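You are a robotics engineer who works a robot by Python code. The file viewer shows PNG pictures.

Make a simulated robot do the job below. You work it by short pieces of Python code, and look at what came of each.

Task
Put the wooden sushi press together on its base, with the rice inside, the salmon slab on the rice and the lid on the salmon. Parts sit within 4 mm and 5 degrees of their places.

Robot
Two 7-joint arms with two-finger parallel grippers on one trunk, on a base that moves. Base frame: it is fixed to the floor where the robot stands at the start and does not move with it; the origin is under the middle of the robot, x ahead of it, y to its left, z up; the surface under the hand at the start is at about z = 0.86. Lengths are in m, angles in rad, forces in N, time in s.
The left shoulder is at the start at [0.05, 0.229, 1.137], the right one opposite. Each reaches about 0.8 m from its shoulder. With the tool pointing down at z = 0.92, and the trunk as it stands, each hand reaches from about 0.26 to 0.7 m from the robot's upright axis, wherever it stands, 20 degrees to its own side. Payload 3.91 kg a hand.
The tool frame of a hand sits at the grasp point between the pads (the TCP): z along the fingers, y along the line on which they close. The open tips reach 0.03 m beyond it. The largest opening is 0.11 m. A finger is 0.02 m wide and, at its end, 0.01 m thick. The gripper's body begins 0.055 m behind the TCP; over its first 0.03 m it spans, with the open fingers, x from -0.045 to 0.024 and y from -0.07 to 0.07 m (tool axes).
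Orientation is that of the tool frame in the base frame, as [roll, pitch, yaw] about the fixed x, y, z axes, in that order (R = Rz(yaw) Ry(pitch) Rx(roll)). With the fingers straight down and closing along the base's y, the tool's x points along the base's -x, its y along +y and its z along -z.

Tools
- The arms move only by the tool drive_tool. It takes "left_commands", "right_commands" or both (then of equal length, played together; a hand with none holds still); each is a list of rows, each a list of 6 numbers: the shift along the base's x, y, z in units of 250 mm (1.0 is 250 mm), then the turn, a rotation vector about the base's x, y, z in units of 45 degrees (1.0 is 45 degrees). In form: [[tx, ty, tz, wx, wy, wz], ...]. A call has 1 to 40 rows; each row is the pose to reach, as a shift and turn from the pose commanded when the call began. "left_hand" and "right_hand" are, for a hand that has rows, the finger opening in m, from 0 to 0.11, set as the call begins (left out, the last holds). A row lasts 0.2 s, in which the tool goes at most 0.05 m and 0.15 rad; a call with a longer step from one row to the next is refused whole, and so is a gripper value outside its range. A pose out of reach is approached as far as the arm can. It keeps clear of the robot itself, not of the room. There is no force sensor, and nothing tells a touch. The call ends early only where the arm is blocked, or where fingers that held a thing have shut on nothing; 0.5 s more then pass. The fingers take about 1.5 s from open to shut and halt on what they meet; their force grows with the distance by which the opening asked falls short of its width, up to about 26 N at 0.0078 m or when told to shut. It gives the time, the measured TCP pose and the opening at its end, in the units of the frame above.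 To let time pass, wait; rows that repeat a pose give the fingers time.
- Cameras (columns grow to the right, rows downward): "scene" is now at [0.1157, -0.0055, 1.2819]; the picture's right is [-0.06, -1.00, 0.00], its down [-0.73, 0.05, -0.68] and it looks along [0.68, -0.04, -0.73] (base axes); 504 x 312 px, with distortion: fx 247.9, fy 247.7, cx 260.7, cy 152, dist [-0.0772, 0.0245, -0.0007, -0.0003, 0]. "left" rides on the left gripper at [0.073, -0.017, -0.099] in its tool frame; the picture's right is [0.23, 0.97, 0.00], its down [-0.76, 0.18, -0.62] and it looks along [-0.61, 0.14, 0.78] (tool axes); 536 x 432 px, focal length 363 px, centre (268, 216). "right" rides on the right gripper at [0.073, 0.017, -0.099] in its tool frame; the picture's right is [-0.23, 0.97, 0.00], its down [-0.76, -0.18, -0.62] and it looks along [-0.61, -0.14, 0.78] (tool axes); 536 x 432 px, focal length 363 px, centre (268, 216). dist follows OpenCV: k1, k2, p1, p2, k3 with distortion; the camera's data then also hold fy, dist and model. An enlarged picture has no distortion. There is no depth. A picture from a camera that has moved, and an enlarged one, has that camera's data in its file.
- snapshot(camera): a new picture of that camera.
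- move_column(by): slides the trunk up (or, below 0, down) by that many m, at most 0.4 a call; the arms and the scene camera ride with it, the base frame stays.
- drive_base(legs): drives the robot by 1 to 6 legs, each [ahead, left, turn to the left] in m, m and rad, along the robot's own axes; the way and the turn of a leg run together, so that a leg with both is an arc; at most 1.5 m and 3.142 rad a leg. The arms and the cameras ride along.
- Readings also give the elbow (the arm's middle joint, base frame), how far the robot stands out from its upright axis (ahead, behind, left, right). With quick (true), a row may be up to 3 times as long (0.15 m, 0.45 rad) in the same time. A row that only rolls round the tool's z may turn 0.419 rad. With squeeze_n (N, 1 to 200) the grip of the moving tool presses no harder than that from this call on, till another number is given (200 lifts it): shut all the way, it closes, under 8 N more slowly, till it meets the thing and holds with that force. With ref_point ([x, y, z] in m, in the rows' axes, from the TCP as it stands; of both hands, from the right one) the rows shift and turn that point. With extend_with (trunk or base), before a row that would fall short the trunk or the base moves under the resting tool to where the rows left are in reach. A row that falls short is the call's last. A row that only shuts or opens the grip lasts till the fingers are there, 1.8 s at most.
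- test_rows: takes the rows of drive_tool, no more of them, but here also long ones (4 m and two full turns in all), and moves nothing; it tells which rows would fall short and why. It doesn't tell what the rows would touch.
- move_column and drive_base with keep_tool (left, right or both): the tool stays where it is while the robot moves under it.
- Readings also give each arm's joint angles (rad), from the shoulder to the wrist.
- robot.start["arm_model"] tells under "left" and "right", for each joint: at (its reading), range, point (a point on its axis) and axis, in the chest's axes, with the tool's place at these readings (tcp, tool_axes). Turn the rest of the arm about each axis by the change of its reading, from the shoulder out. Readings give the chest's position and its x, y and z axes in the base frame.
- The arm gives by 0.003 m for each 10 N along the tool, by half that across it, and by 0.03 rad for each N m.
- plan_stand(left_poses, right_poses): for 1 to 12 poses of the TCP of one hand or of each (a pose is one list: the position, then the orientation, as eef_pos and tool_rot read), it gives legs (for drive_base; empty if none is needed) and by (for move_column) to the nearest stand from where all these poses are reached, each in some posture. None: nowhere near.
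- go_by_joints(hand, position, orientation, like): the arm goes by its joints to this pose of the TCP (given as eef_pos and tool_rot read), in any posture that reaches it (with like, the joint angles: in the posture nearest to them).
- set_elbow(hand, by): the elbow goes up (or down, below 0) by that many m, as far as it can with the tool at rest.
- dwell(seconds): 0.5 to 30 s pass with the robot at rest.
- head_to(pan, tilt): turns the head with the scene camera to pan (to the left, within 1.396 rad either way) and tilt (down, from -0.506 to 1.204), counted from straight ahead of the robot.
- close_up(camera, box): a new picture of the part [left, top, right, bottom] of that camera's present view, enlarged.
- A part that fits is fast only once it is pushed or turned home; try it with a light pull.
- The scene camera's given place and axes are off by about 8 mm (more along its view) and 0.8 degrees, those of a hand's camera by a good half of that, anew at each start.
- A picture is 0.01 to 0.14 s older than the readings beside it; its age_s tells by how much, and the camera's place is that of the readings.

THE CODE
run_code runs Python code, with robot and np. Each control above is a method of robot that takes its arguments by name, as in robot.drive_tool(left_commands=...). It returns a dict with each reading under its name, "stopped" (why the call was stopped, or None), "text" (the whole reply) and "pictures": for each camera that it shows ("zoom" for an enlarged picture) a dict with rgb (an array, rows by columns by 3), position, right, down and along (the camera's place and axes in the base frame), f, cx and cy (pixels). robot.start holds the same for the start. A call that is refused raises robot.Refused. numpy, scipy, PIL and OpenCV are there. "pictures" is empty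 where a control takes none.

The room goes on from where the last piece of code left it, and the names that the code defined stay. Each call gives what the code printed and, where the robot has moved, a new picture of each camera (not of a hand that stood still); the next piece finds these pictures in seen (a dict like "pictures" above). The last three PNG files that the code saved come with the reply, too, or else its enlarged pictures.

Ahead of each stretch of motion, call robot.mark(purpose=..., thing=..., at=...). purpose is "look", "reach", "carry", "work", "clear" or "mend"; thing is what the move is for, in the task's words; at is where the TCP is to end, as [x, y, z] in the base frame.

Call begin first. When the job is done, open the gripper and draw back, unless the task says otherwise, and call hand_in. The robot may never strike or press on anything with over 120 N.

Request:
begin()

```text
The code runs in /workdir/runs/start0.
t: 0.0
left_eef_pos: [0.4571, 0.1056, 1.1649]
left_tool_rot: [-3.142, 0.0, -3.139]
left_grip_width: 0.1099
left_joint angles: [1.93, 0.452, -1.377, 1.478, -1.262, 1.937, -2.025]
left_elbow: [0.3199, 0.3493, 1.2426]
right_eef_pos: [0.3529, -0.2217, 1.1963]
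right_tool_rot: [3.141, 0.0, 3.141]
right_grip_width: 0.1098
right_joint angles: [2.115, 0.89, -1.389, 1.88, -1.014, 2.011, -1.993]
right_elbow: [0.2259, -0.4567, 1.2502]
trunk travel left (down, up): [-0.357, 0.146]
robot x, y, heading: [-0.0001, 0.0026, 0.001]
stands out: [0.503, 0.295, 0.414, 0.523]
chest position: [0.0001, 0.0, 1.1381]
chest axes: [[1.0, 0.0, 0.0], [0.0, 1.0, 0.0], [0.0, 0.0, 1.0]]
head pan, tilt: [-0.063, 0.824]
at 0 s; pictures: scene, right, left
```

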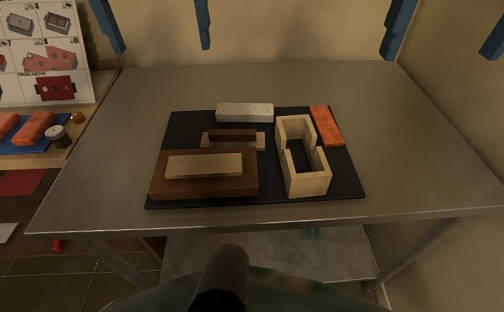

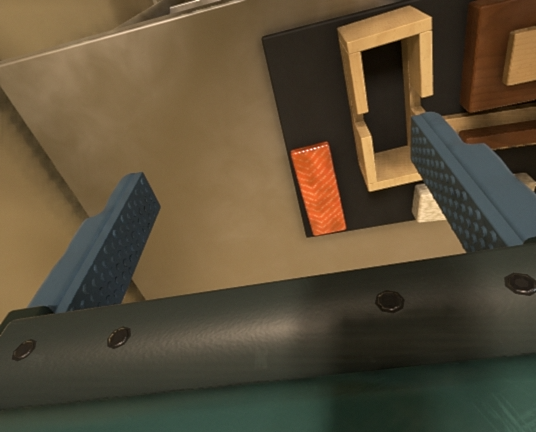

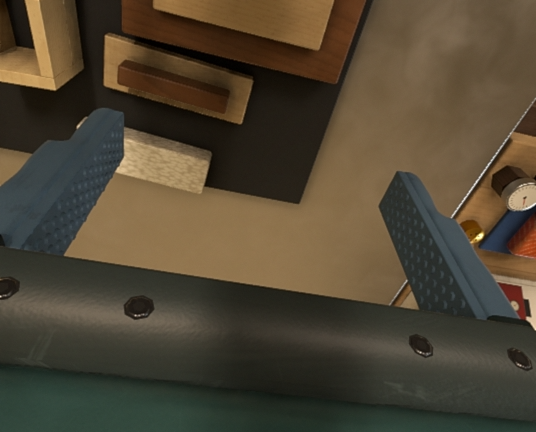

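```python
from PIL import Image
import cv2
print(robot.start.keys())
for k,v in robot.start['pictures'].items():
    print(k,{a:b for a,b in v.items() if a!='rgb'})
def sv(p,n): Image.fromarray(p['rgb']).save(n)
z1=robot.close_up(camera='scene',box=[135,90,375,220])['pictures']['zoom']
z2=robot.close_up(camera='scene',box=[0,0,130,170])['pictures']['zoom']
z3=robot.close_up(camera='scene',box=[260,95,365,205])['pictures']['zoom']
for z in (z1,z2,z3): print(z['rgb'].shape,{a:b for a,b in z.items() if a!='rgb'})
sv(z1,'a.png');sv(z2,'b.png');sv(z3,'c.png')
```

```text
dict_keys(['stopped', 'text', 't', 'left_eef_pos', 'left_tool_rot', 'left_grip_width', 'left_joint angles', 'left_elbow', 'right_eef_pos', 'right_tool_rot', 'right_grip_width', 'right_joint angles', 'right_elbow', 'trunk travel left (down, up)', 'robot x, y, heading', 'stands out', 'chest position', 'chest axes', 'head pan, tilt', 'pictures', 'arm_model'])
scene {'position': array([ 0.1157, -0.0055,  1.2819]), 'right': array([-0.0629, -0.998 ,  0.    ]), 'down': array([-0.7327,  0.0462, -0.679 ]), 'along': array([ 0.6777, -0.0427, -0.7341]), 'f': 247.9, 'cx': 260.7, 'cy': 152.0, 'fy': 247.7, 'dist': array([-0.0772,  0.0245, -0.0007, -0.0003,  0.    ]), 'model': 'radial', 'age_s': 0.037}
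right {'position': array([ 0.2802, -0.2048,  1.2949]), 'right': array([ 2.261e-01,  9.741e-01, -8.000e-04]), 'down': array([ 0.7618, -0.1763,  0.6234]), 'along': array([ 0.607 , -0.1415, -0.782 ]), 'f': 362.7, 'cx': 268.0, 'cy': 216.0, 'age_s': 0.014}
left {'position': array([0.384 , 0.0883, 1.2658]), 'right': array([-2.282e-01,  9.736e-01, -7.000e-04]), 'down': array([0.7614, 0.1789, 0.6232]), 'along': array([ 0.6068,  0.1416, -0.7821]), 'f': 362.7, 'cx': 268.0, 'cy': 216.0, 'age_s': 0.02}
(313, 504, 3) {'position': array([ 0.1157, -0.0055,  1.2819]), 'right': array([-0.0629, -0.998 ,  0.    ]), 'down': array([-0.7327,  0.0462, -0.679 ]), 'along': array([ 0.6777, -0.0427, -0.7341]), 'f': 508.6, 'cx': 264.1, 'cy': 149.7, 'age_s': 0.037}
(313, 504, 3) {'position': array([ 0.1157, -0.0055,  1.2819]), 'right': array([-0.0629, -0.998 ,  0.    ]), 'down': array([-0.7327,  0.0462, -0.679 ]), 'along': array([ 0.6777, -0.0427, -0.7341]), 'f': 429.0, 'cx': 482.2, 'cy': 279.1, 'age_s': 0.037}
(313, 504, 3) {'position': array([ 0.1157, -0.0055,  1.2819]), 'right': array([-0.0629, -0.998 ,  0.    ]), 'down': array([-0.7327,  0.0462, -0.679 ]), 'along': array([ 0.6777, -0.0427, -0.7341]), 'f': 692.3, 'cx': 104.7, 'cy': 161.8, 'age_s': 0.037}
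at 0 s; pictures: a.png, b.png, c.png
```

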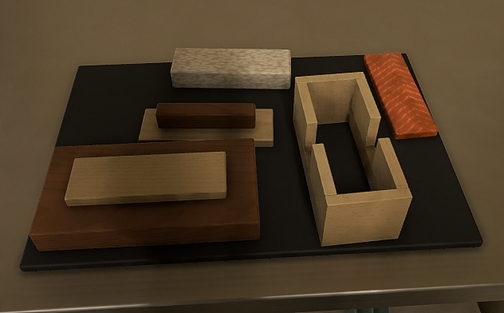

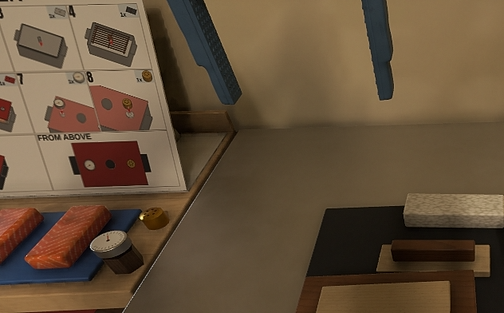

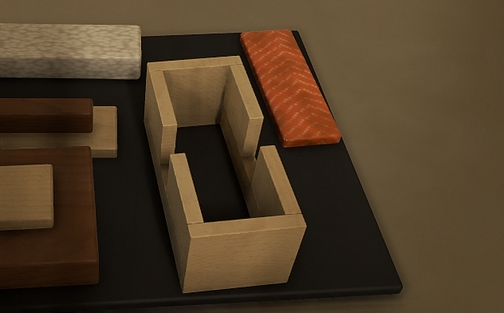

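```python
def zoom(cam,box,name=None,scale=2):
    z=robot.close_up(camera=cam,box=box)['pictures']['zoom']
    if name:
        im=Image.fromarray(z['rgb']); im=im.resize((im.width*scale,im.height*scale),Image.BICUBIC); im.save(name)
    return z
Z={}
Z['base']=zoom('scene',[142,130,266,207],'a.png')
Z['frame']=zoom('scene',[260,108,350,202],'b.png')
Z['rice']=zoom('scene',[192,97,282,153],'c.png')
for k,z in Z.items(): print(k,z['rgb'].shape,z['f'],z['cx'],z['cy'])
```

```text
base (313, 504, 3) 987.1 482.5 88.7
frame (313, 504, 3) 813.5 104.6 146.1
rice (313, 504, 3) 1370.6 384.5 306.7
at 0 s; pictures: a.png, b.png, c.png
```

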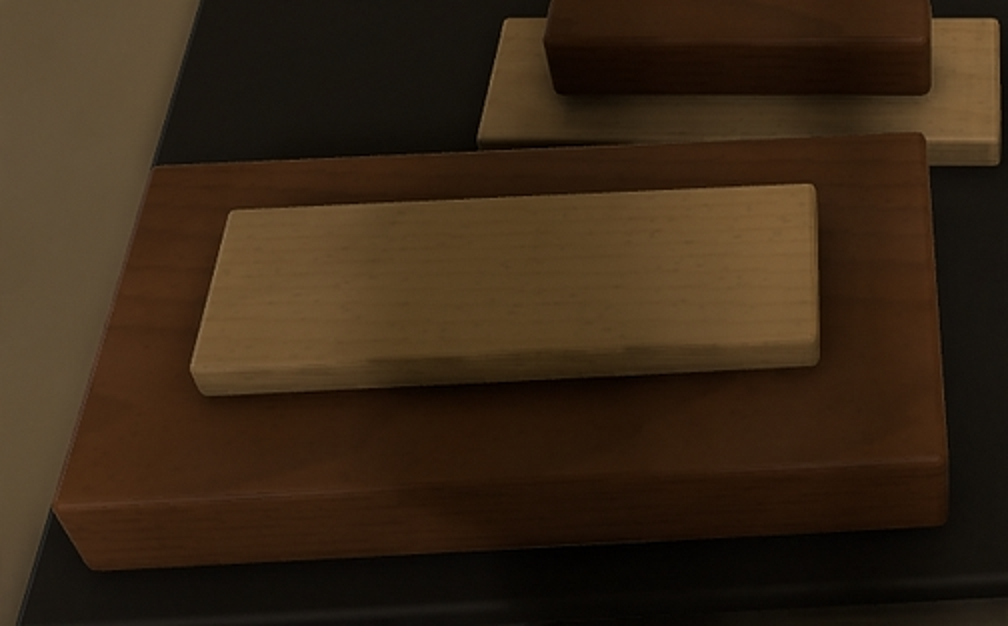

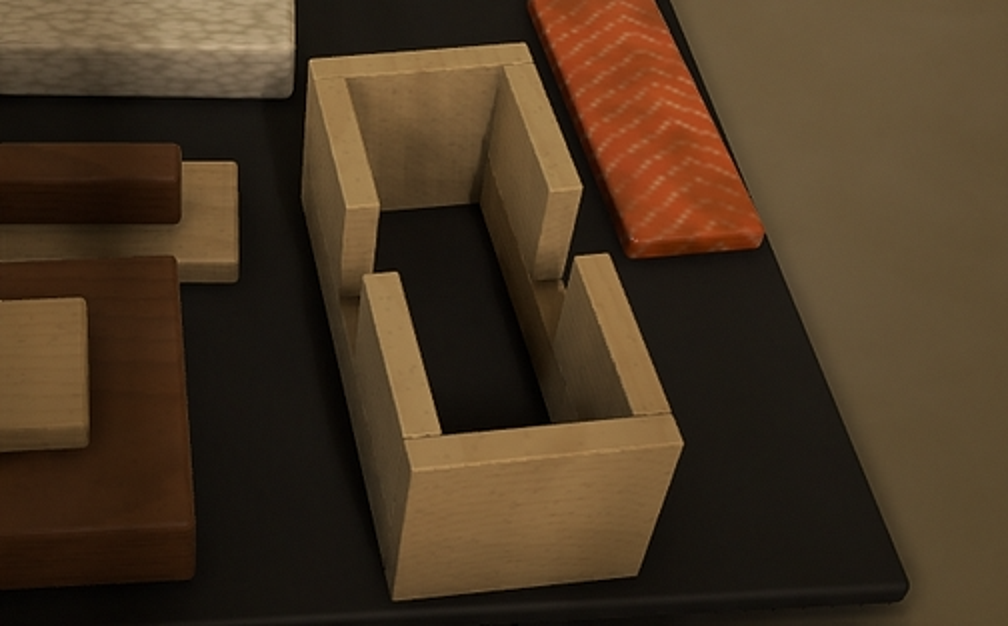

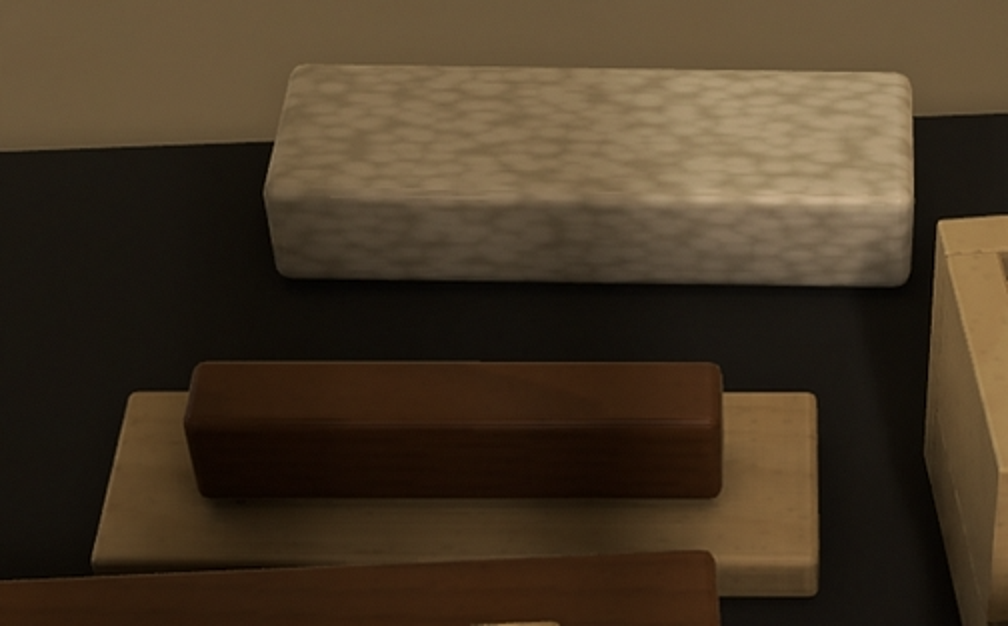

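```python
Z['Rframe']=zoom('right',[280,0,536,206],'a.png')
Z['Rsal']=zoom('right',[250,125,400,246],'b.png')
Z['Llid']=zoom('left',[90,0,380,220],'c.png')
for k,z in Z.items(): print(k,z['rgb'].shape,z['f'],z['cx'],z['cy'])
```

```text
base (313, 504, 3) 987.1 482.5 88.7
frame (313, 504, 3) 813.5 104.6 146.1
rice (313, 504, 3) 1370.6 384.5 306.7
Rframe (432, 536, 3) 759.5 -25.1 452.2
Rsal (432, 536, 3) 1295.1 64.5 324.9
Llid (432, 536, 3) 670.4 329.0 399.2
at 0 s; pictures: a.png, b.png, c.png
```

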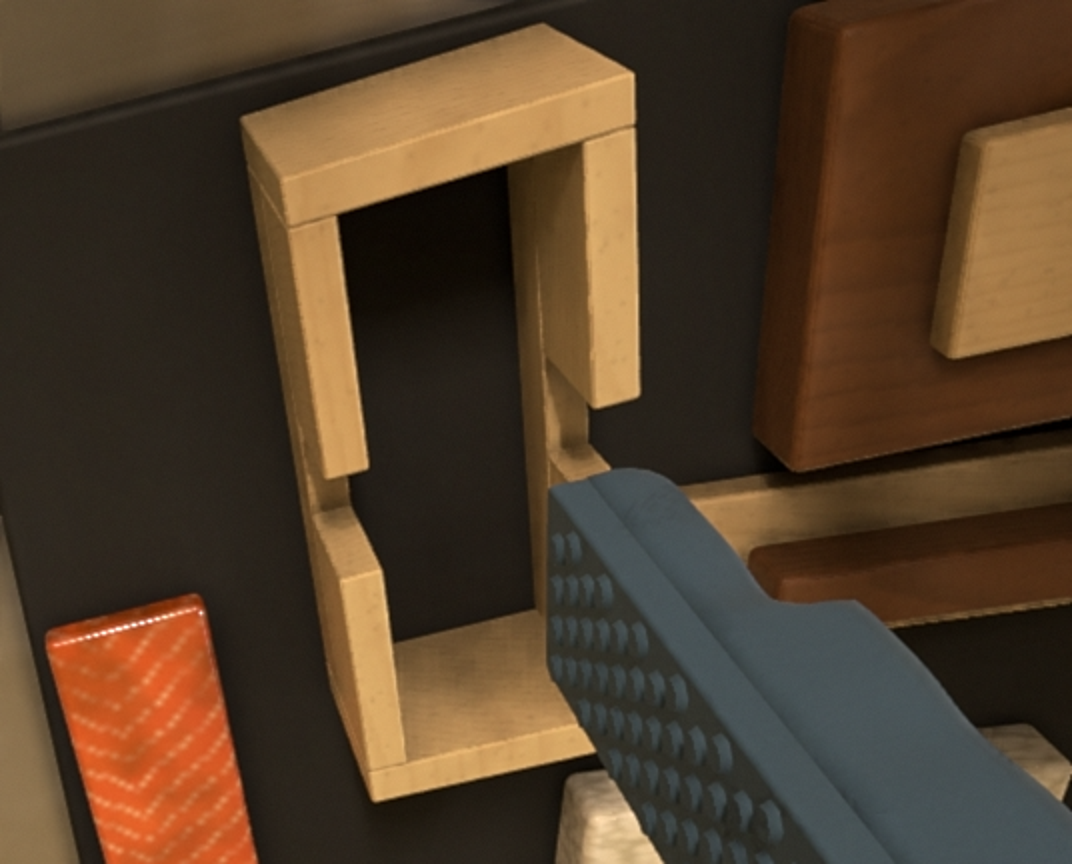

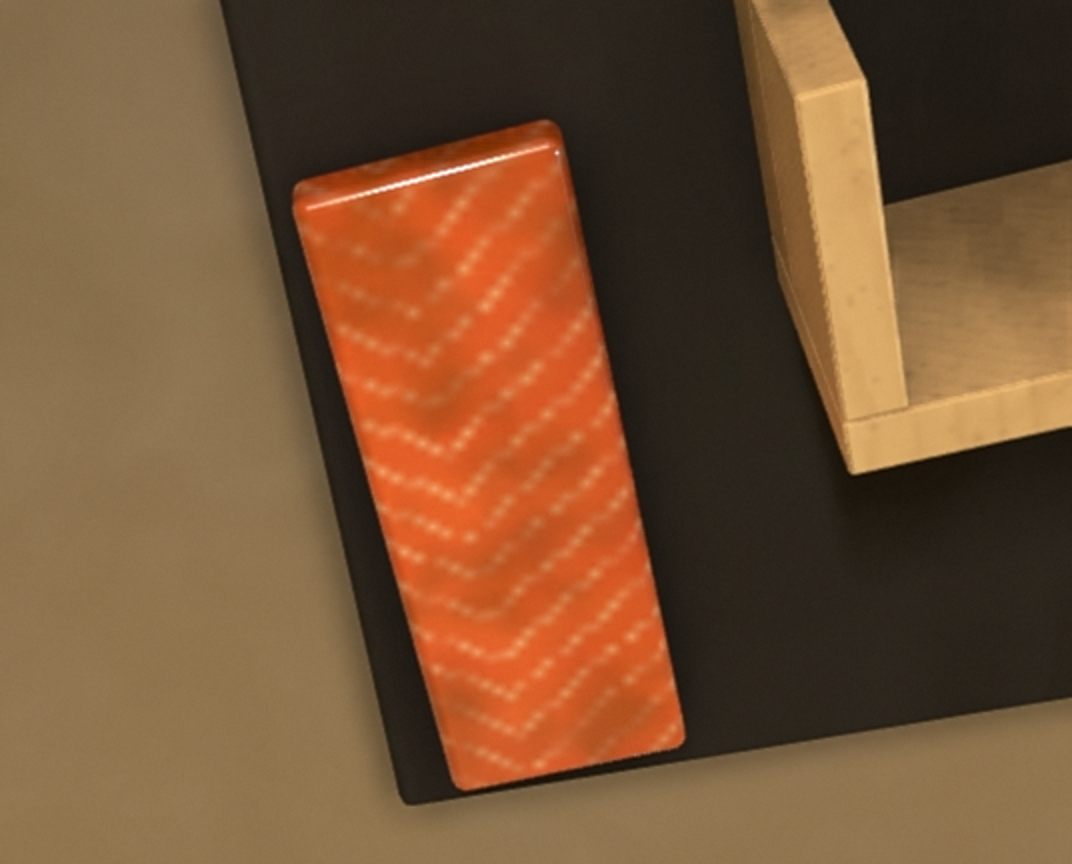

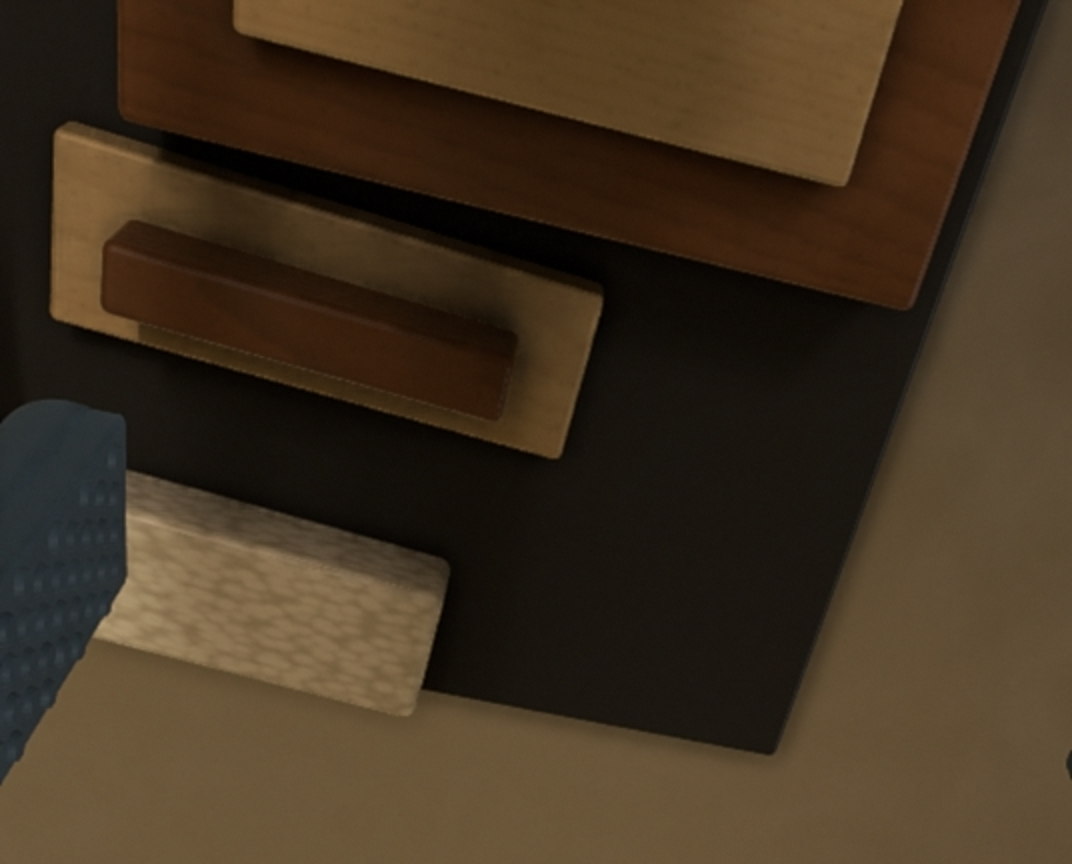

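```python
Z['sal']=zoom('scene',[285,98,370,151],'a.png')
Z['Lframe']=zoom('left',[0,0,160,129],'b.png')
Z['all']=zoom('scene',[135,90,375,220],'c.png')
for k,z in Z.items(): print(k,z['rgb'].shape,z['f'],z['cx'],z['cy'])
```

```text
base (313, 504, 3) 987.1 482.5 88.7
frame (313, 504, 3) 813.5 104.6 146.1
rice (313, 504, 3) 1370.6 384.5 306.7
Rframe (432, 536, 3) 759.5 -25.1 452.2
Rsal (432, 536, 3) 1295.1 64.5 324.9
Llid (432, 536, 3) 670.4 329.0 399.2
sal (313, 504, 3) 1435.5 -140.9 318.1
Lframe (432, 536, 3) 1214.8 897.5 723.3
all (313, 504, 3) 508.6 264.1 149.7
at 0 s; pictures: a.png, b.png, c.png
```

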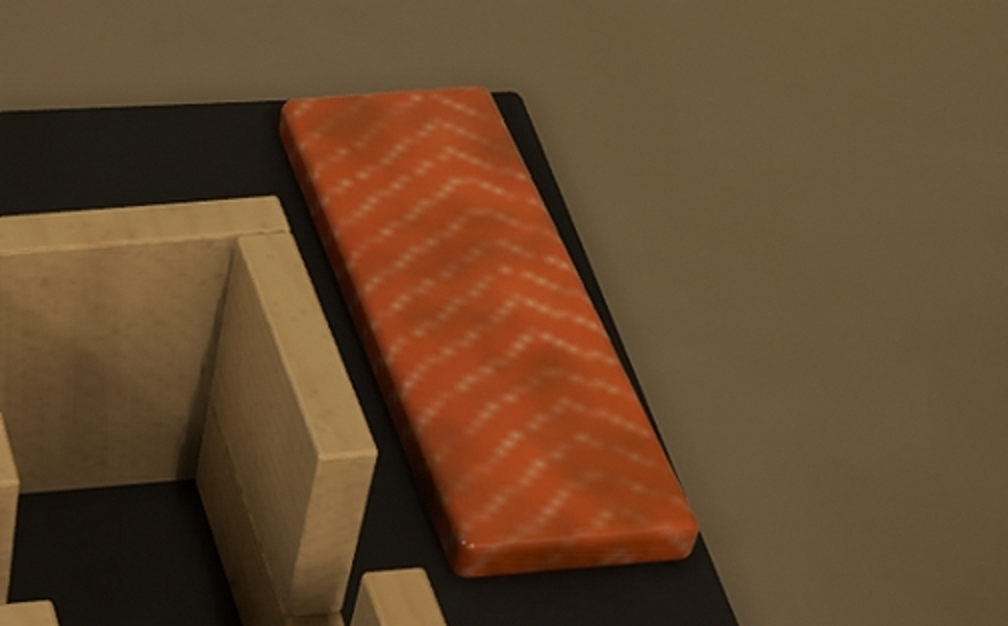

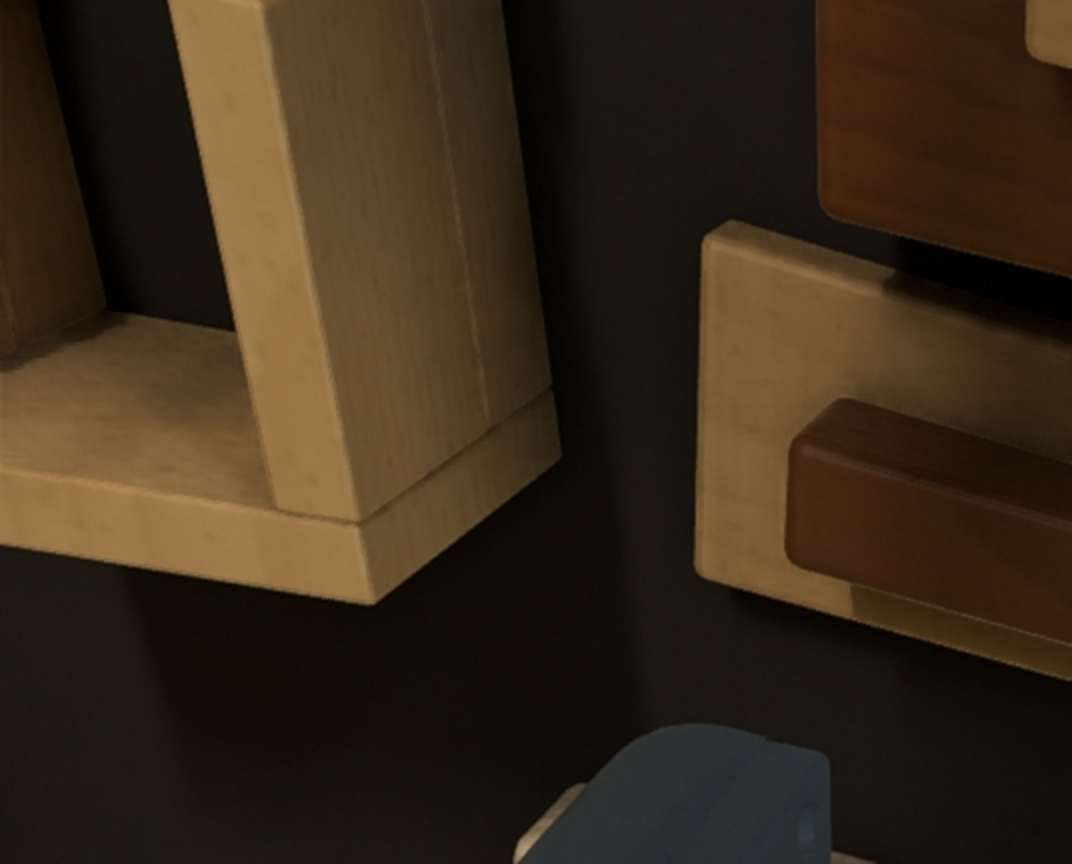

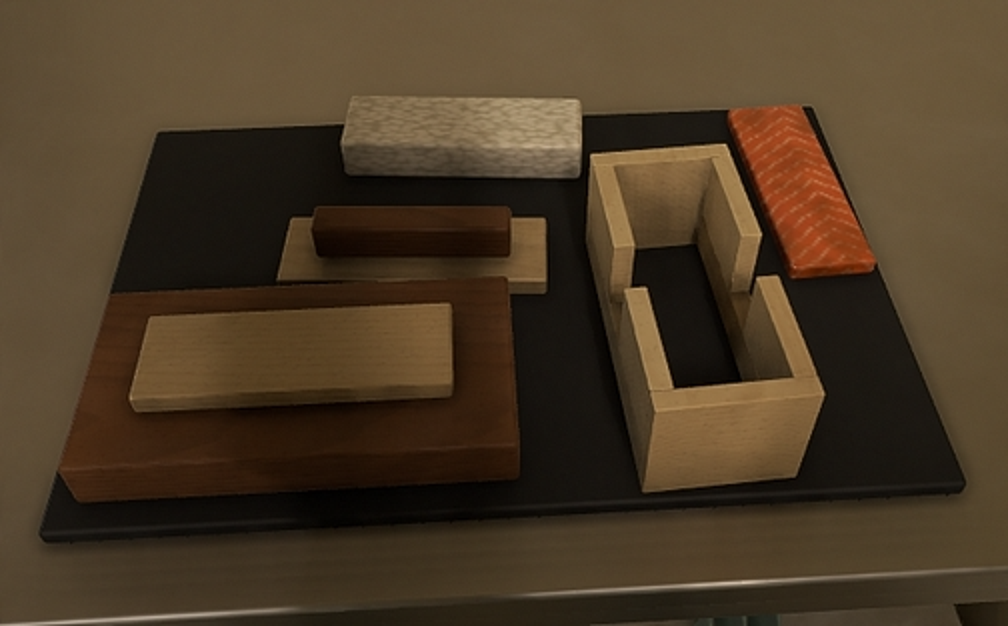

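```python
from scipy.spatial.transform import Rotation as Rot
from scipy.optimize import least_squares
camof={'base':'scene','frame':'scene','rice':'scene','sal':'scene','all':'scene','Rframe':'right','Rsal':'right','Llid':'left','Lframe':'left'}
P0=dict(zm=0.866,
 bx=0.45,by=0.09,bt=0,bX=0.1,bY=0.21,bH=0.025,pX=0.05,pY=0.15,pH=0.01,
 fx=0.48,fy=-0.12,ft=0,fX=0.175,fY=0.075,fH=0.06,fw=0.012,fe=0.012,fn=0.028,fnz=0.025,
 lx=0.54,ly=0.03,lt=0,lX=0.05,lY=0.15,lH=0.01,hX=0.02,hY=0.11,hH=0.02,
 rx=0.62,ry=0,rt=0,rX=0.048,rY=0.145,rH=0.028,
 sx=0.6,sy=-0.2,st=0,sX=0.145,sY=0.048,sH=0.01,
 mx=0.52,my=0,mt=0,mX=0.3,mY=0.45)
for c in ('scene','left','right'):
    for i in range(6): P0[c+str(i)]=0.
def loc(P,o,x,y,z):
    t=P[o+'t'];c,s=np.cos(t),np.sin(t)
    return np.array([P[o+'x']+c*x-s*y,P[o+'y']+s*x+c*y,P['zm']+z])
def pt(P,n,a,b,h):
    if n=='base': return loc(P,'b',a*P['bX']/2,b*P['bY']/2,h*P['bH'])
    if n=='plat': return loc(P,'b',a*P['pX']/2,b*P['pY']/2,P['bH']+h*P['pH'])
    if n=='fo': return loc(P,'f',a*P['fX']/2,b*P['fY']/2,h*P['fH'])
    if n=='fi': return loc(P,'f',a*(P['fX']/2-P['fe']),b*(P['fY']/2-P['fw']),h*P['fH'])
    if n=='no': return loc(P,'f',a*P['fn']/2,b*P['fY']/2,P['fH'] if h else P['fnz'])
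    if n=='ni': return loc(P,'f',a*P['fn']/2,b*(P['fY']/2-P['fw']),P['fH'] if h else P['fnz'])
    if n=='lid': return loc(P,'l',a*P['lX']/2,b*P['lY']/2,h*P['lH'])
    if n=='han': return loc(P,'l',a*P['hX']/2,b*P['hY']/2,P['lH']+h*P['hH'])
    if n=='rice': return loc(P,'r',a*P['rX']/2,b*P['rY']/2,h*P['rH'])
    if n=='sal': return loc(P,'s',a*P['sX']/2,b*P['sY']/2,h*P['sH'])
    if n=='mat': return loc(P,'m',a*P['mX']/2,b*P['mY']/2,0)
def camfix(P,z,c):
    R=np.array([z['right'],z['down'],z['along']]).T
    u,_,vt=np.linalg.svd(R);R=u@vt
    d=np.array([P[c+str(i)] for i in range(6)])
    return z['position']+R@d[:3],R@Rot.from_rotvec(d[3:]).as_matrix()
def proj(P,z,c,X):
    p,R=camfix(P,z,c);q=(np.atleast_2d(X)-p)@R
    return np.stack([z['f']*q[:,0]/q[:,2]+z['cx'],z['f']*q[:,1]/q[:,2]+z['cy']],1)
OBS={'base':[('base',1,1,1,153,167),('base',1,-1,1,925,131),('base',-1,1,1,52,510),('base',-1,-1,1,947,459),('base',-1,1,0,90,573),('base',-1,-1,0,948,525),
('plat',1,1,1,229,210),('plat',1,-1,1,817,183),('plat',-1,1,1,189,371),('plat',-1,-1,1,820,341),('plat',-1,1,0,200,397),('plat',-1,-1,0,820,365),('lid',1,1,1,503,17),('lid',1,-1,1,998,18),('lid',-1,-1,1,1000,143),('lid',-1,-1,0,999,166)],
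'frame':[('fo',1,1,1,309,59),('fo',1,-1,1,527,42),('fo',-1,1,1,412,471),('fo',-1,-1,1,684,443),('fo',-1,1,0,393,601),('fo',-1,-1,0,637,575),('fi',1,1,1,345,78),('fi',1,-1,1,503,66),('fi',-1,1,1,441,434),('fi',-1,-1,1,634,415),
('no',1,1,1,346,209),('ni',1,1,1,379,207),('ni',1,-1,1,550,192),('no',1,-1,1,582,188),('no',-1,1,1,362,274),('ni',-1,1,1,398,272),('ni',-1,-1,1,575,257),('no',-1,-1,1,609,254),('ni',1,-1,0,535,281),('no',1,-1,0,562,279),('no',1,1,0,340,297),('fi',1,-1,0,480,203)],
'rice':[('rice',1,1,1,293,63),('rice',1,-1,1,912,72),('rice',-1,1,1,263,194),('rice',-1,-1,1,914,202),('rice',-1,1,0,277,278),('rice',-1,-1,0,910,287),('han',1,1,1,196,362),('han',1,-1,1,722,363),('han',-1,1,1,184,427),('han',-1,-1,1,723,428),('han',-1,1,0,199,498),('han',-1,-1,0,722,498),('lid',1,1,1,130,391),('lid',1,-1,1,817,392),('lid',-1,1,1,90,562),('lid',-1,-1,1,819,566),('lid',-1,-1,0,818,597)],
'Rframe':[('fo',-1,-1,1,283,179),('fo',-1,1,1,635,72),('fo',1,-1,1,374,803),('fo',-1,-1,0,240,117),('fo',-1,1,0,543,22),('fi',-1,-1,1,336,215),('fi',-1,1,1,583,141),('fi',1,-1,1,406,764),('no',-1,-1,1,325,478),('ni',-1,-1,1,369,469),('ni',-1,1,1,593,408),('no',-1,1,1,640,397),('no',1,-1,1,340,578),('ni',1,-1,1,383,570),('no',1,-1,0,314,512),('ni',1,-1,0,351,505),('ni',1,1,0,551,452),('no',1,1,0,589,443),
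('base',-1,-1,1,838,25),('base',1,-1,1,795,474),('base',-1,-1,0,790,8),('base',1,-1,0,752,433),('plat',-1,-1,1,978,143),('plat',1,-1,1,951,361),('plat',1,-1,0,930,343),('plat',-1,-1,0,962,130)],
'Rsal':[('sal',-1,-1,1,295,210),('sal',-1,1,1,563,140),('sal',1,1,1,688,745),('sal',1,-1,1,457,793),('sal',-1,-1,0,291,185),('sal',-1,1,0,555,117),('mat',1,-1,0,402,806),('fo',1,-1,1,853,475),('fi',1,-1,1,907,405)],
'sal':[('sal',1,1,1,281,100),('sal',1,-1,1,488,86),('sal',-1,1,1,460,545),('sal',-1,-1,1,702,527),('sal',-1,1,0,456,579),('sal',-1,-1,0,694,558),('mat',1,-1,0,520,91),('fo',1,-1,1,277,195)],
'Llid':[('base',1,-1,1,118,121),('base',1,1,1,912,311),('plat',1,-1,1,233,33),('plat',1,1,1,847,188),('lid',-1,-1,1,54,130),('lid',1,-1,1,49,318),('lid',1,1,1,560,461),('lid',-1,1,1,603,294),('han',-1,-1,1,104,243),('han',1,-1,1,100,311),('han',1,1,1,501,422),('han',-1,1,1,516,352),('rice',1,1,1,412,718),('rice',-1,1,1,445,597),('rice',-1,1,0,451,562),('mat',1,1,0,775,755)],
'Lframe':[('fo',1,1,1,372,605),('fo',1,1,0,562,456),('fi',1,1,1,275,510),('fi',1,-1,0,106,309)],
'all':[('mat',1,1,0,157,131),('mat',1,-1,0,812,106),('mat',-1,1,0,39,535),('mat',-1,-1,0,966,483)]}
keys=list(P0)
def res(v):
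    P=dict(zip(keys,v));r=[]
    for k,ob in OBS.items():
        X=np.array([pt(P,*o[:4]) for o in ob]);uv=np.array([o[4:] for o in ob])/2
        r+=list(((proj(P,Z[k],camof[k],X)-uv)/(max(0.7,Z[k]['f']/1000))).ravel())
    for c,s in (('scene',1),('left',.55),('right',.55)):
        r+=[P[c+str(i)]/(s*(0.005 if i<3 else 0.008)) for i in range(6)]
    r.append((P['zm']-0.865)/0.01)
    return np.array(r)
s=least_squares(res,[P0[k] for k in keys],x_scale=0.01,loss='soft_l1')
P=dict(zip(keys,s.x));sd=np.sqrt(np.diag(np.linalg.inv(s.jac.T@s.jac)))
print(np.sqrt(np.mean(s.fun**2)))
for k,v,e in zip(keys,s.x,sd): print(f'{k}={v:.4f}±{e:.4f}',end='  ')
```

```text
0.8900473240551886
zm=0.8674±0.0054  bx=0.4356±0.0029  by=0.0817±0.0027  bt=0.0017±0.0043  bX=0.1089±0.0013  bY=0.2089±0.0025  bH=0.0287±0.0006  pX=0.0513±0.0007  pY=0.1499±0.0018  pH=0.0118±0.0005  fx=0.4589±0.0029  fy=-0.1136±0.0023  ft=0.0556±0.0042  fX=0.1727±0.0020  fY=0.0749±0.0009  fH=0.0650±0.0009  fw=0.0104±0.0002  fe=0.0110±0.0002  fn=0.0282±0.0005  fnz=0.0240±0.0006  lx=0.5317±0.0036  ly=0.0283±0.0025  lt=-0.0613±0.0047  lX=0.0516±0.0008  lY=0.1496±0.0018  lH=0.0108±0.0007  hX=0.0187±0.0006  hY=0.1094±0.0013  hH=0.0227±0.0006  rx=0.6286±0.0046  ry=-0.0019±0.0025  rt=-0.0820±0.0062  rX=0.0486±0.0010  rY=0.1475±0.0018  rH=0.0248±0.0008  sx=0.5785±0.0041  sy=-0.2038±0.0030  st=0.0522±0.0048  sX=0.1461±0.0019  sY=0.0495±0.0007  sH=0.0093±0.0006  mx=0.5142±0.0035  my=-0.0183±0.0024  mt=-0.0008±0.0044  mX=0.2971±0.0036  mY=0.4371±0.0052  scene0=0.0052±0.0024  scene1=-0.0035±0.0027  scene2=-0.0035±0.0028  scene3=-0.0066±0.0022  scene4=-0.0009±0.0032  scene5=-0.0005±0.0031  left0=0.0005±0.0025  left1=-0.0007±0.0023  left2=0.0027±0.0026  left3=-0.0021±0.0032  left4=0.0041±0.0038  left5=0.0030±0.0036  right0=0.0004±0.0025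  right1=-0.0001±0.0021  right2=-0.0008±0.0023  right3=0.0065±0.0028  right4=-0.0104±0.0038  right5=-0.0033±0.0034
at 0 s; pictures: none, as the robot has not moved
```

```python
from scipy.spatial.transform import Slerp
R0=Rot.from_euler('xyz',[np.pi,0,np.pi])
def Ry(yaw): return Rot.from_euler('z',yaw)*R0
cmd={h:(np.array(robot.start[h+'_eef_pos']),Rot.from_euler('xyz',robot.start[h+'_tool_rot'])) for h in('left','right')}
def row(h,p,R):
    p0,r0=cmd[h]
    return list((np.array(p)-p0)/0.25)+list((R*r0.inv()).as_rotvec()/(np.pi/4))
def test(h,ws):
    r=robot.test_rows(**{h+'_commands':[row(h,p,Ry(y)) for p,y in ws]});print(h,r['text'])
hp=np.pi/2
test('right',[([.459,-.114,1.0],.055),([.459,-.114,.9],.055),([.459,-.114,.98],.055),([.436,.082,.98],hp),([.436,.082,.93],hp),([.436,.082,1.02],hp),([.578,-.204,1.0],.05),([.578,-.204,.9],.05)])
test('right',[([.459,-.114,1.0],.055),([.459,-.114,.9],.055),([.459,-.114,.98],.055),([.436,.082,.98],-hp),([.436,.082,.93],-hp)])
test('left',[([.46,.27,1.08],-hp),([.629,0,1.0],-hp-.08),([.629,0,.91],-hp-.08),([.629,0,1.02],-hp-.08),([.436,.082,1.02],-hp),([.436,.082,.95],-hp),([.532,.028,.91],-hp-.06)])
test('right',[([.436,.082,1.02],hp),([.629,0,1.0],hp-.08),([.629,0,.91],hp-.08),([.532,.028,.91],hp-.06)])
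print(robot.start['arm_model'])
zoom('right',[0,100,270,330],'a.png');zoom('right',[330,90,536,270],'b.png');zoom('scene',[60,0,250,70],'c.png')
```

```text
right right hand would fall short: row 4, 5, 6, 7 (row 4: the arm would meet the other arm; short by 0.086 m and 0.663 rad; another posture of the arm reaches the last pose; with extend_with the robot looks for a place from which the rows are in reach)
right right hand would fall short: row 4, 5 (row 4: the arm would meet the other arm; short by 0.086 m and 0.716 rad; the last pose is in reach with the trunk moved by 0.05 m; with extend_with the robot looks for a place from which the rows are in reach)
left left hand would fall short: row 1, 2, 3, 4, 5, 6, 7 (row 1: joint 6, 7 at its end (1 is at the shoulder); short by 0.082 m and 0.698 rad; another posture of the arm reaches the last pose; with extend_with the robot looks for a place from which the rows are in reach)
right right hand would fall short: row 1, 2, 3, 4 (row 1: the arm would meet the other arm; short by 0.085 m and 0.367 rad; another posture of the arm reaches the last pose; with extend_with the robot looks for a place from which the rows are in reach)
{'left': {'at': [1.92964, 0.45169, -1.37759, 1.47777, -1.26205, 1.93662, -2.02476], 'range': [[-1.15192, 2.96706], [-0.40143, 2.56563], [-2.56563, 2.56563], [0.03491, 2.51327], [-2.86234, 2.86234], [-2.00713, 2.00713], [-3.00197, 3.00197]], 'point': [[0.05, 0.1646, 0.0], [0.05, 0.229, 0.0], [0.1283, 0.2696, 0.0294], [0.3178, 0.3467, 0.1045], [0.3734, 0.2765, 0.1446], [0.4571, 0.1054, 0.2177], [0.4572, 0.1054, 0.1627]], 'axis': [[0.0, -1.0, 0.0], [-0.3511, 0.0, 0.9363], [-0.8424, -0.4365, -0.3159], [0.4231, -0.1727, -0.8895], [-0.4105, 0.8386, -0.3581], [0.8981, 0.4397, 0.0001], [-0.0003, 0.0003, 1.0]],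 'slides': [False, False, False, False, False, False, False], 'tcp': [0.4572, 0.1054, 0.0277], 'tool_axes': [[-1.0, -0.0014, -0.0003], [-0.0014, 1.0, -0.0003], [0.0003, -0.0003, -1.0]]}, 'right': {'at': [2.11604, 0.89064, -1.38981, 1.8792, -1.01456, 2.00992, -1.99299], 'range': [[-1.15192, 2.96706], [-0.40143, 2.56563], [-2.56563, 2.56563], [0.03491, 2.51327], [-2.86234, 2.86234], [-2.00713, 2.00713], [-3.00197, 3.00197]], 'point': [[0.05, -0.1646, 0.0], [0.05, -0.229, 0.0], [0.1, -0.3013, 0.0303], [0.2279, -0.4577, 0.1121], [0.2772, -0.3895, 0.1625], [0.3528, -0.2211, 0.2493], [0.3528, -0.2211, 0.1943]], 'axis': [[0.0, -1.0, 0.0], [0.5186, 0.0, -0.855], [0.5377, -0.7775, 0.3261], [-0.6298, -0.1132, 0.7685], [0.3709, 0.8254, 0.4255], [-0.9121, 0.4099, -0.0001], [0.0002, 0.0003, -1.0]], 'slides': [False, False, False, False, False, False, False], 'tcp': [0.3529, -0.221, 0.0593], 'tool_axes': [[-1.0, 0.0001, -0.0002], [0.0001, 1.0, 0.0003], [0.0002, 0.0003, -1.0]]}}
at 0 s; pictures: scene, a.png, b.png, c.png
```

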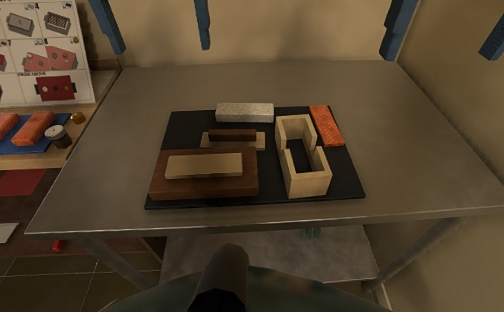

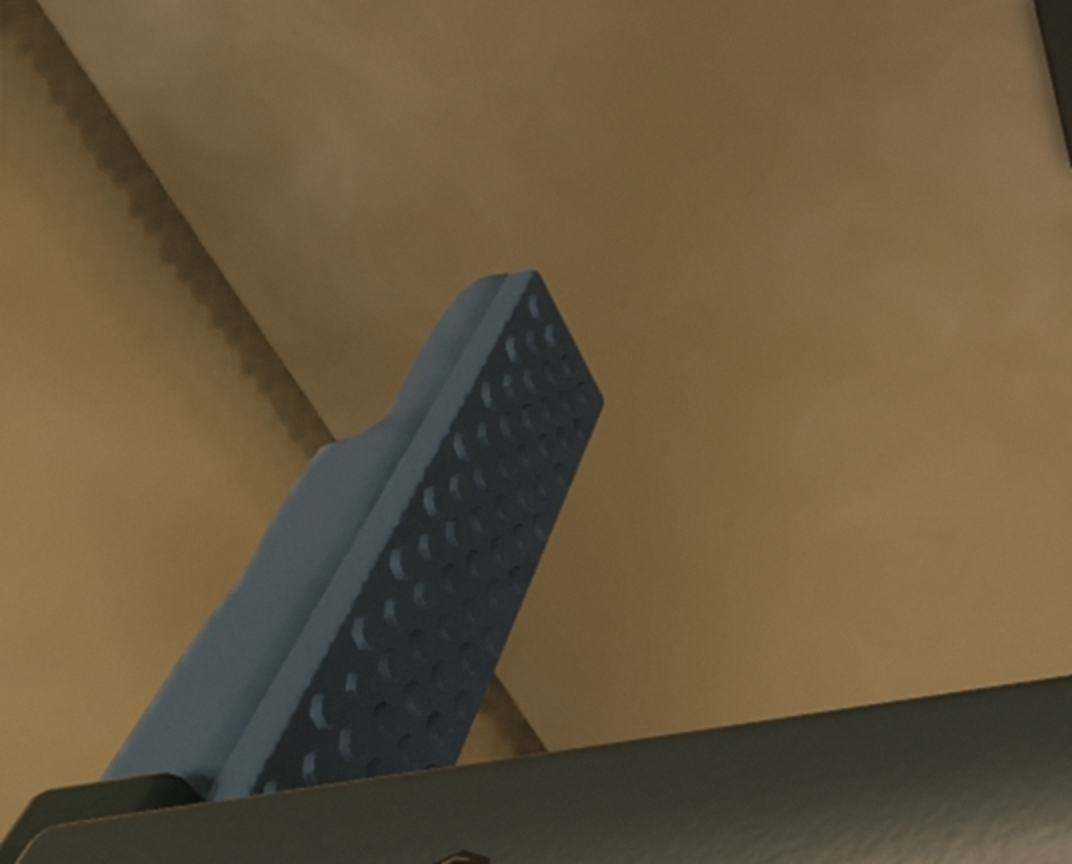

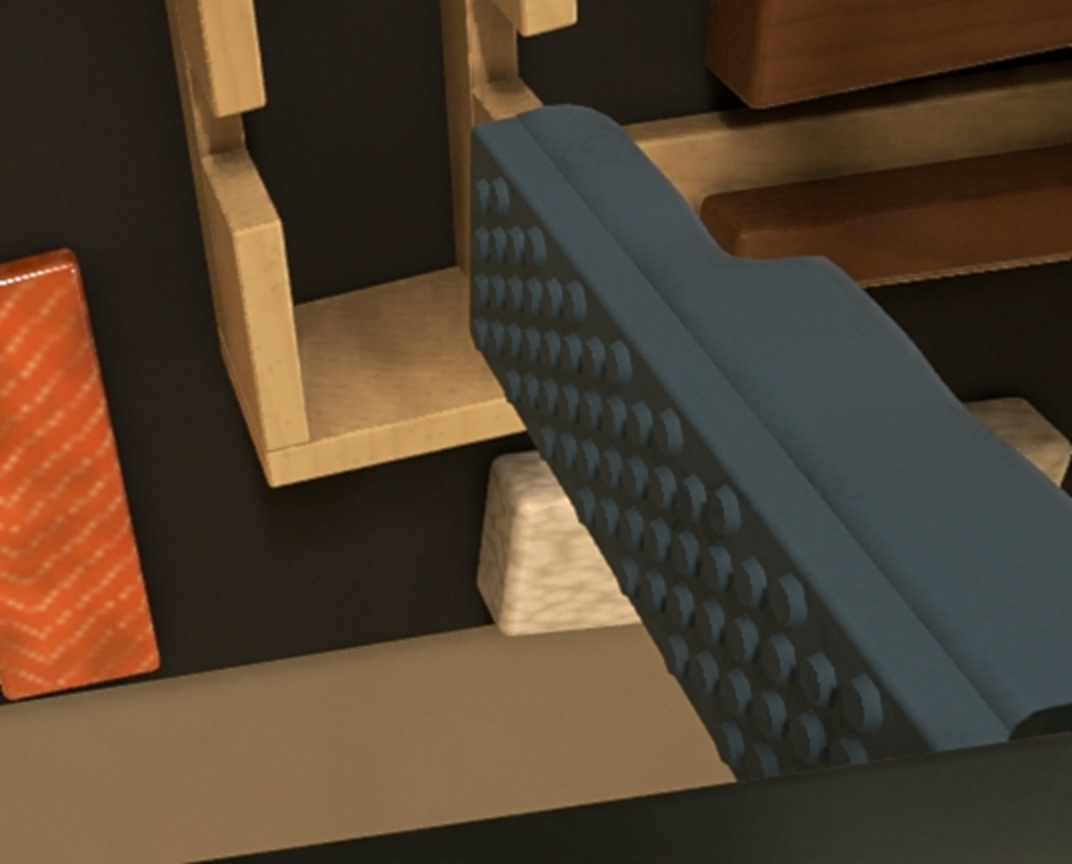

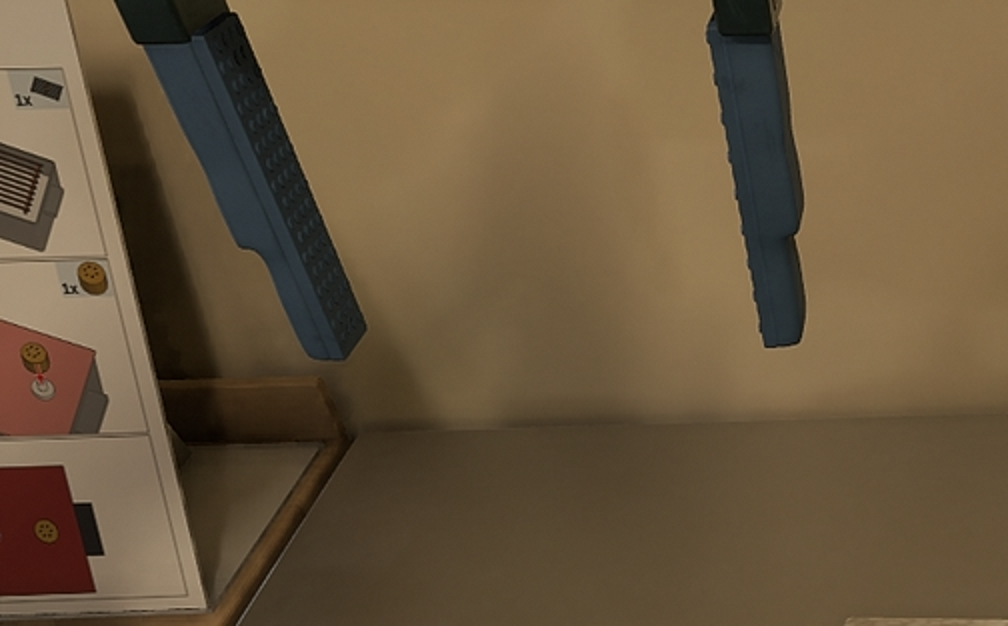

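```python
def test2(lp,ws):
    r=robot.test_rows(right_commands=[row('right',p,Ry(y)) for p,y in ws],left_commands=[row('left',lp,cmd['left'][1])]*len(ws));print(lp,r['text'])
ws=[([.459,-.114,1.0],.055),([.459,-.114,.9],.055),([.459,-.114,.98],.055),([.436,.082,.98],-hp),([.436,.082,.93],-hp),([.436,.082,1.02],-hp),
([.629,0,1.0],-hp-.08),([.629,0,.91],-hp-.08),([.629,0,1.03],-hp-.08),([.436,.082,1.03],-hp),([.436,.082,.95],-hp),([.436,.082,1.03],-hp),
([.578,-.204,1.0],.05),([.578,-.204,.9],.05),([.578,-.204,1.0],.05),([.436,.082,1.03],-hp),([.532,.028,1.0],-hp-.06),([.532,.028,.91],-hp-.06)]
for lp in ([.44,.27,1.165],[.42,.32,1.165],[.40,.36,1.165]): test2(lp,ws)
print({k:robot.start[k] for k in ['right_eef_pos','right_tool_rot']})
r=robot.snapshot(camera='right');print(r['text']);print({k:v for k,v in r.items() if k!='pictures'})
```

```text
[0.44, 0.27, 1.165] right hand would fall short: row 7, 8, 9 (row 7: the arm is stretched; short by 0.02 m and 0.0 rad; another posture of the arm reaches the last pose; with extend_with the robot looks for a place from which the rows are in reach)
[0.42, 0.32, 1.165] right hand would fall short: row 7, 8, 9 (row 7: the arm is stretched; short by 0.02 m and 0.0 rad; another posture of the arm reaches the last pose; with extend_with the robot looks for a place from which the rows are in reach)
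[0.4, 0.36, 1.165] right hand would fall short: row 7, 8, 9 (row 7: the arm is stretched; short by 0.021 m and 0.0 rad; another posture of the arm reaches the last pose; with extend_with the robot looks for a place from which the rows are in reach)
{'right_eef_pos': [0.3529, -0.2217, 1.1963], 'right_tool_rot': [3.141, 0.0, 3.141]}
taken
{'stopped': None, 'text': 'taken', 'taken': ''}
at 0 s; pictures: scene
```

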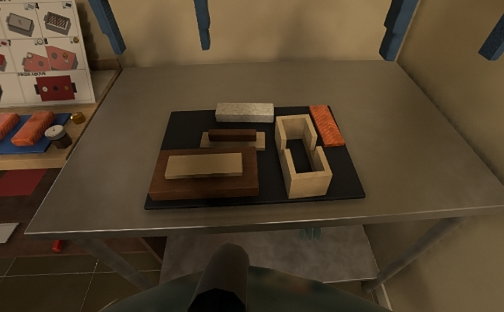

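```python
def pose(p,y): return list(p)+list(Ry(y).as_euler('xyz'))
ps=[pose(*ws[i]) for i in (1,4,5,6,7,8,10,12,13,17)]
print(robot.plan_stand(right_poses=ps)['text'])
print(robot.plan_stand(left_poses=[pose([.629,0,.91],hp-.08),pose([.629,0,1.03],hp-.08)])['text'])
S=robot.start['pictures']['scene']
def sray(S,u,v):
    K=np.array([[S['f'],0,S['cx']],[0,S['fy'],S['cy']],[0,0,1]])
    x,y=cv2.undistortPoints(np.array([[[u,v]]],float),K,S['dist'])[0,0]
    p,R=camfix(P,S,'scene');return p,R@np.array([x,y,1])
def sat(S,u,v,z):
    p,d=sray(S,u,v);return (p+d*(z-p[2])/d[2]).round(3)
for uv in [(25,233),(260,221),(500,207),(120,68),(397,62),(0,168),(66,165),(95,103),(0,105)]: print(uv,sat(S,*uv,.86))
for uv in [(57,245),(0,311),(100,311),(0,260),(165,265)]: print('floor',uv,sat(S,*uv,0))
for uv in [(160,280),(378,278),(168,238),(362,228)]: print('shelf',uv,sat(S,*uv,0.2),sat(S,*uv,0.3))
z=robot.close_up(camera='scene',box=[0,150,260,312])['pictures']['zoom'];Image.fromarray((255*(z['rgb']/255)**.55).astype('uint8')).resize((1008,626)).save('a.png')
z=robot.close_up(camera='scene',box=[244,150,504,312])['pictures']['zoom'];Image.fromarray((255*(z['rgb']/255)**.55).astype('uint8')).resize((1008,626)).save('b.png')
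```

```text
legs: [[0.0, 0.075, 0.0], [0.0, 0.0, 0.524]]
by: 0.0
legs: [[0.0, -0.075, 0.0], [0.0, 0.0, -0.524]]
by: 0.0
(25, 233) [0.326 0.419 0.86 ]
(260, 221) [ 0.33  -0.023  0.86 ]
(500, 207) [ 0.323 -0.511  0.86 ]
(120, 68) [0.936 0.436 0.86 ]
(397, 62) [ 0.917 -0.559  0.86 ]
(0, 168) [0.491 0.574 0.86 ]
(66, 165) [0.491 0.417 0.86 ]
(95, 103) [0.731 0.443 0.86 ]
(0, 105) [0.745 0.742 0.86 ]
floor (57, 245) [0.672 1.064 0.   ]
floor (0, 311) [0.37  1.176 0.   ]
floor (100, 311) [0.348 0.712 0.   ]
floor (0, 260) [0.604 1.331 0.   ]
floor (165, 265) [0.545 0.448 0.   ]
shelf (160, 280) [0.418 0.386 0.2  ] [0.39 0.35 0.3 ]
shelf (378, 278) [ 0.368 -0.514  0.2  ] [ 0.345 -0.468  0.3  ]
shelf (168, 238) [0.6   0.384 0.2  ] [0.555 0.348 0.3  ]
shelf (362, 228) [ 0.592 -0.518  0.2  ] [ 0.548 -0.471  0.3  ]
at 0 s; pictures: scene, a.png, b.png
```

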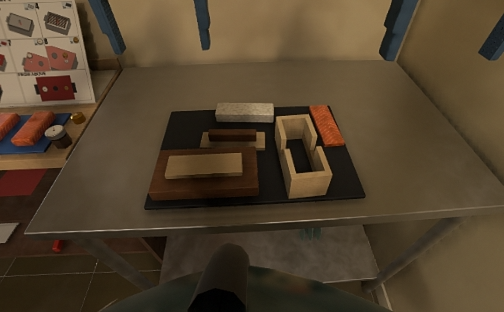

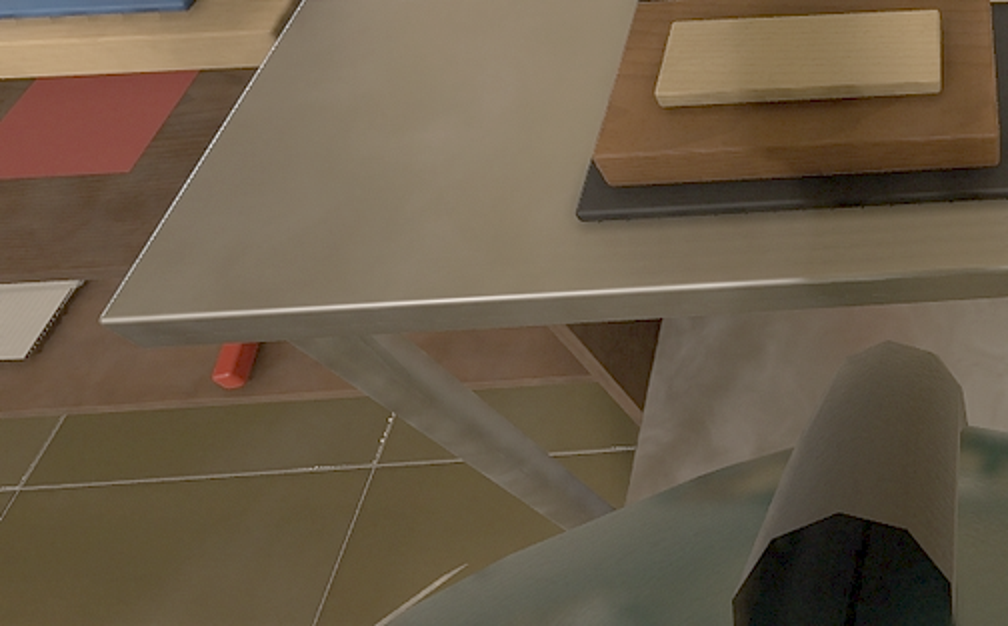

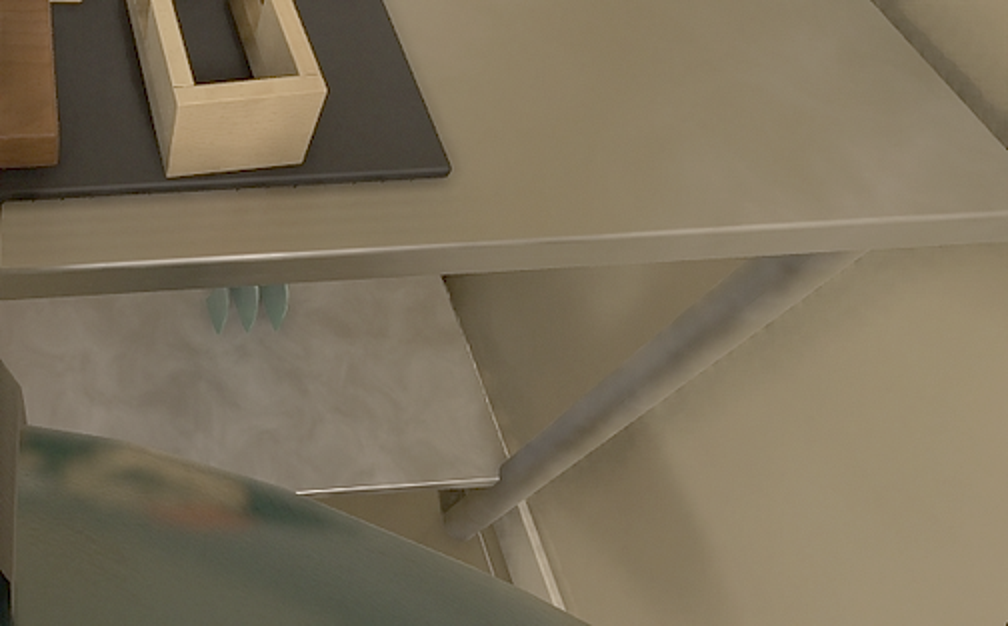

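```python
robot.mark(purpose='reach',thing='sushi press frame',at=[0.459,-0.114,0.903])
r=robot.drive_base(legs=[[0.0,0.06,0.30]])
print(r['text'])
for h in cmd: cmd[h]=(np.array(r[h+'_eef_pos']),Rot.from_euler('xyz',r[h+'_tool_rot']))
last=r
test('right',ws)
```

```text
t: 1.5
left_eef_pos: [0.3975, 0.2919, 1.1649]
left_tool_rot: [3.141, -0.001, -2.842]
left_grip_width: 0.1099
left_joint angles: [1.929, 0.452, -1.377, 1.478, -1.262, 1.936, -2.025]
left_elbow: [0.1939, 0.4838, 1.2421]
right_eef_pos: [0.3944, -0.0504, 1.1957]
right_tool_rot: [3.141, 0.001, -2.845]
right_grip_width: 0.1098
right_joint angles: [2.115, 0.89, -1.389, 1.878, -1.014, 2.011, -1.993]
right_elbow: [0.3457, -0.309, 1.2462]
trunk travel left (down, up): [-0.357, 0.146]
robot x, y, heading: [-0.01, 0.0586, 0.296]
stands out: [0.503, 0.295, 0.413, 0.524]
chest position: [-0.0089, 0.0589, 1.1364]
chest axes: [[0.9558, 0.2941, 0.0], [-0.2941, 0.9558, 0.0009], [0.0002, -0.0008, 1.0]]
head pan, tilt: [-0.063, 0.824]
right every row is in reach
at 1 s; pictures: scene, right, left
```

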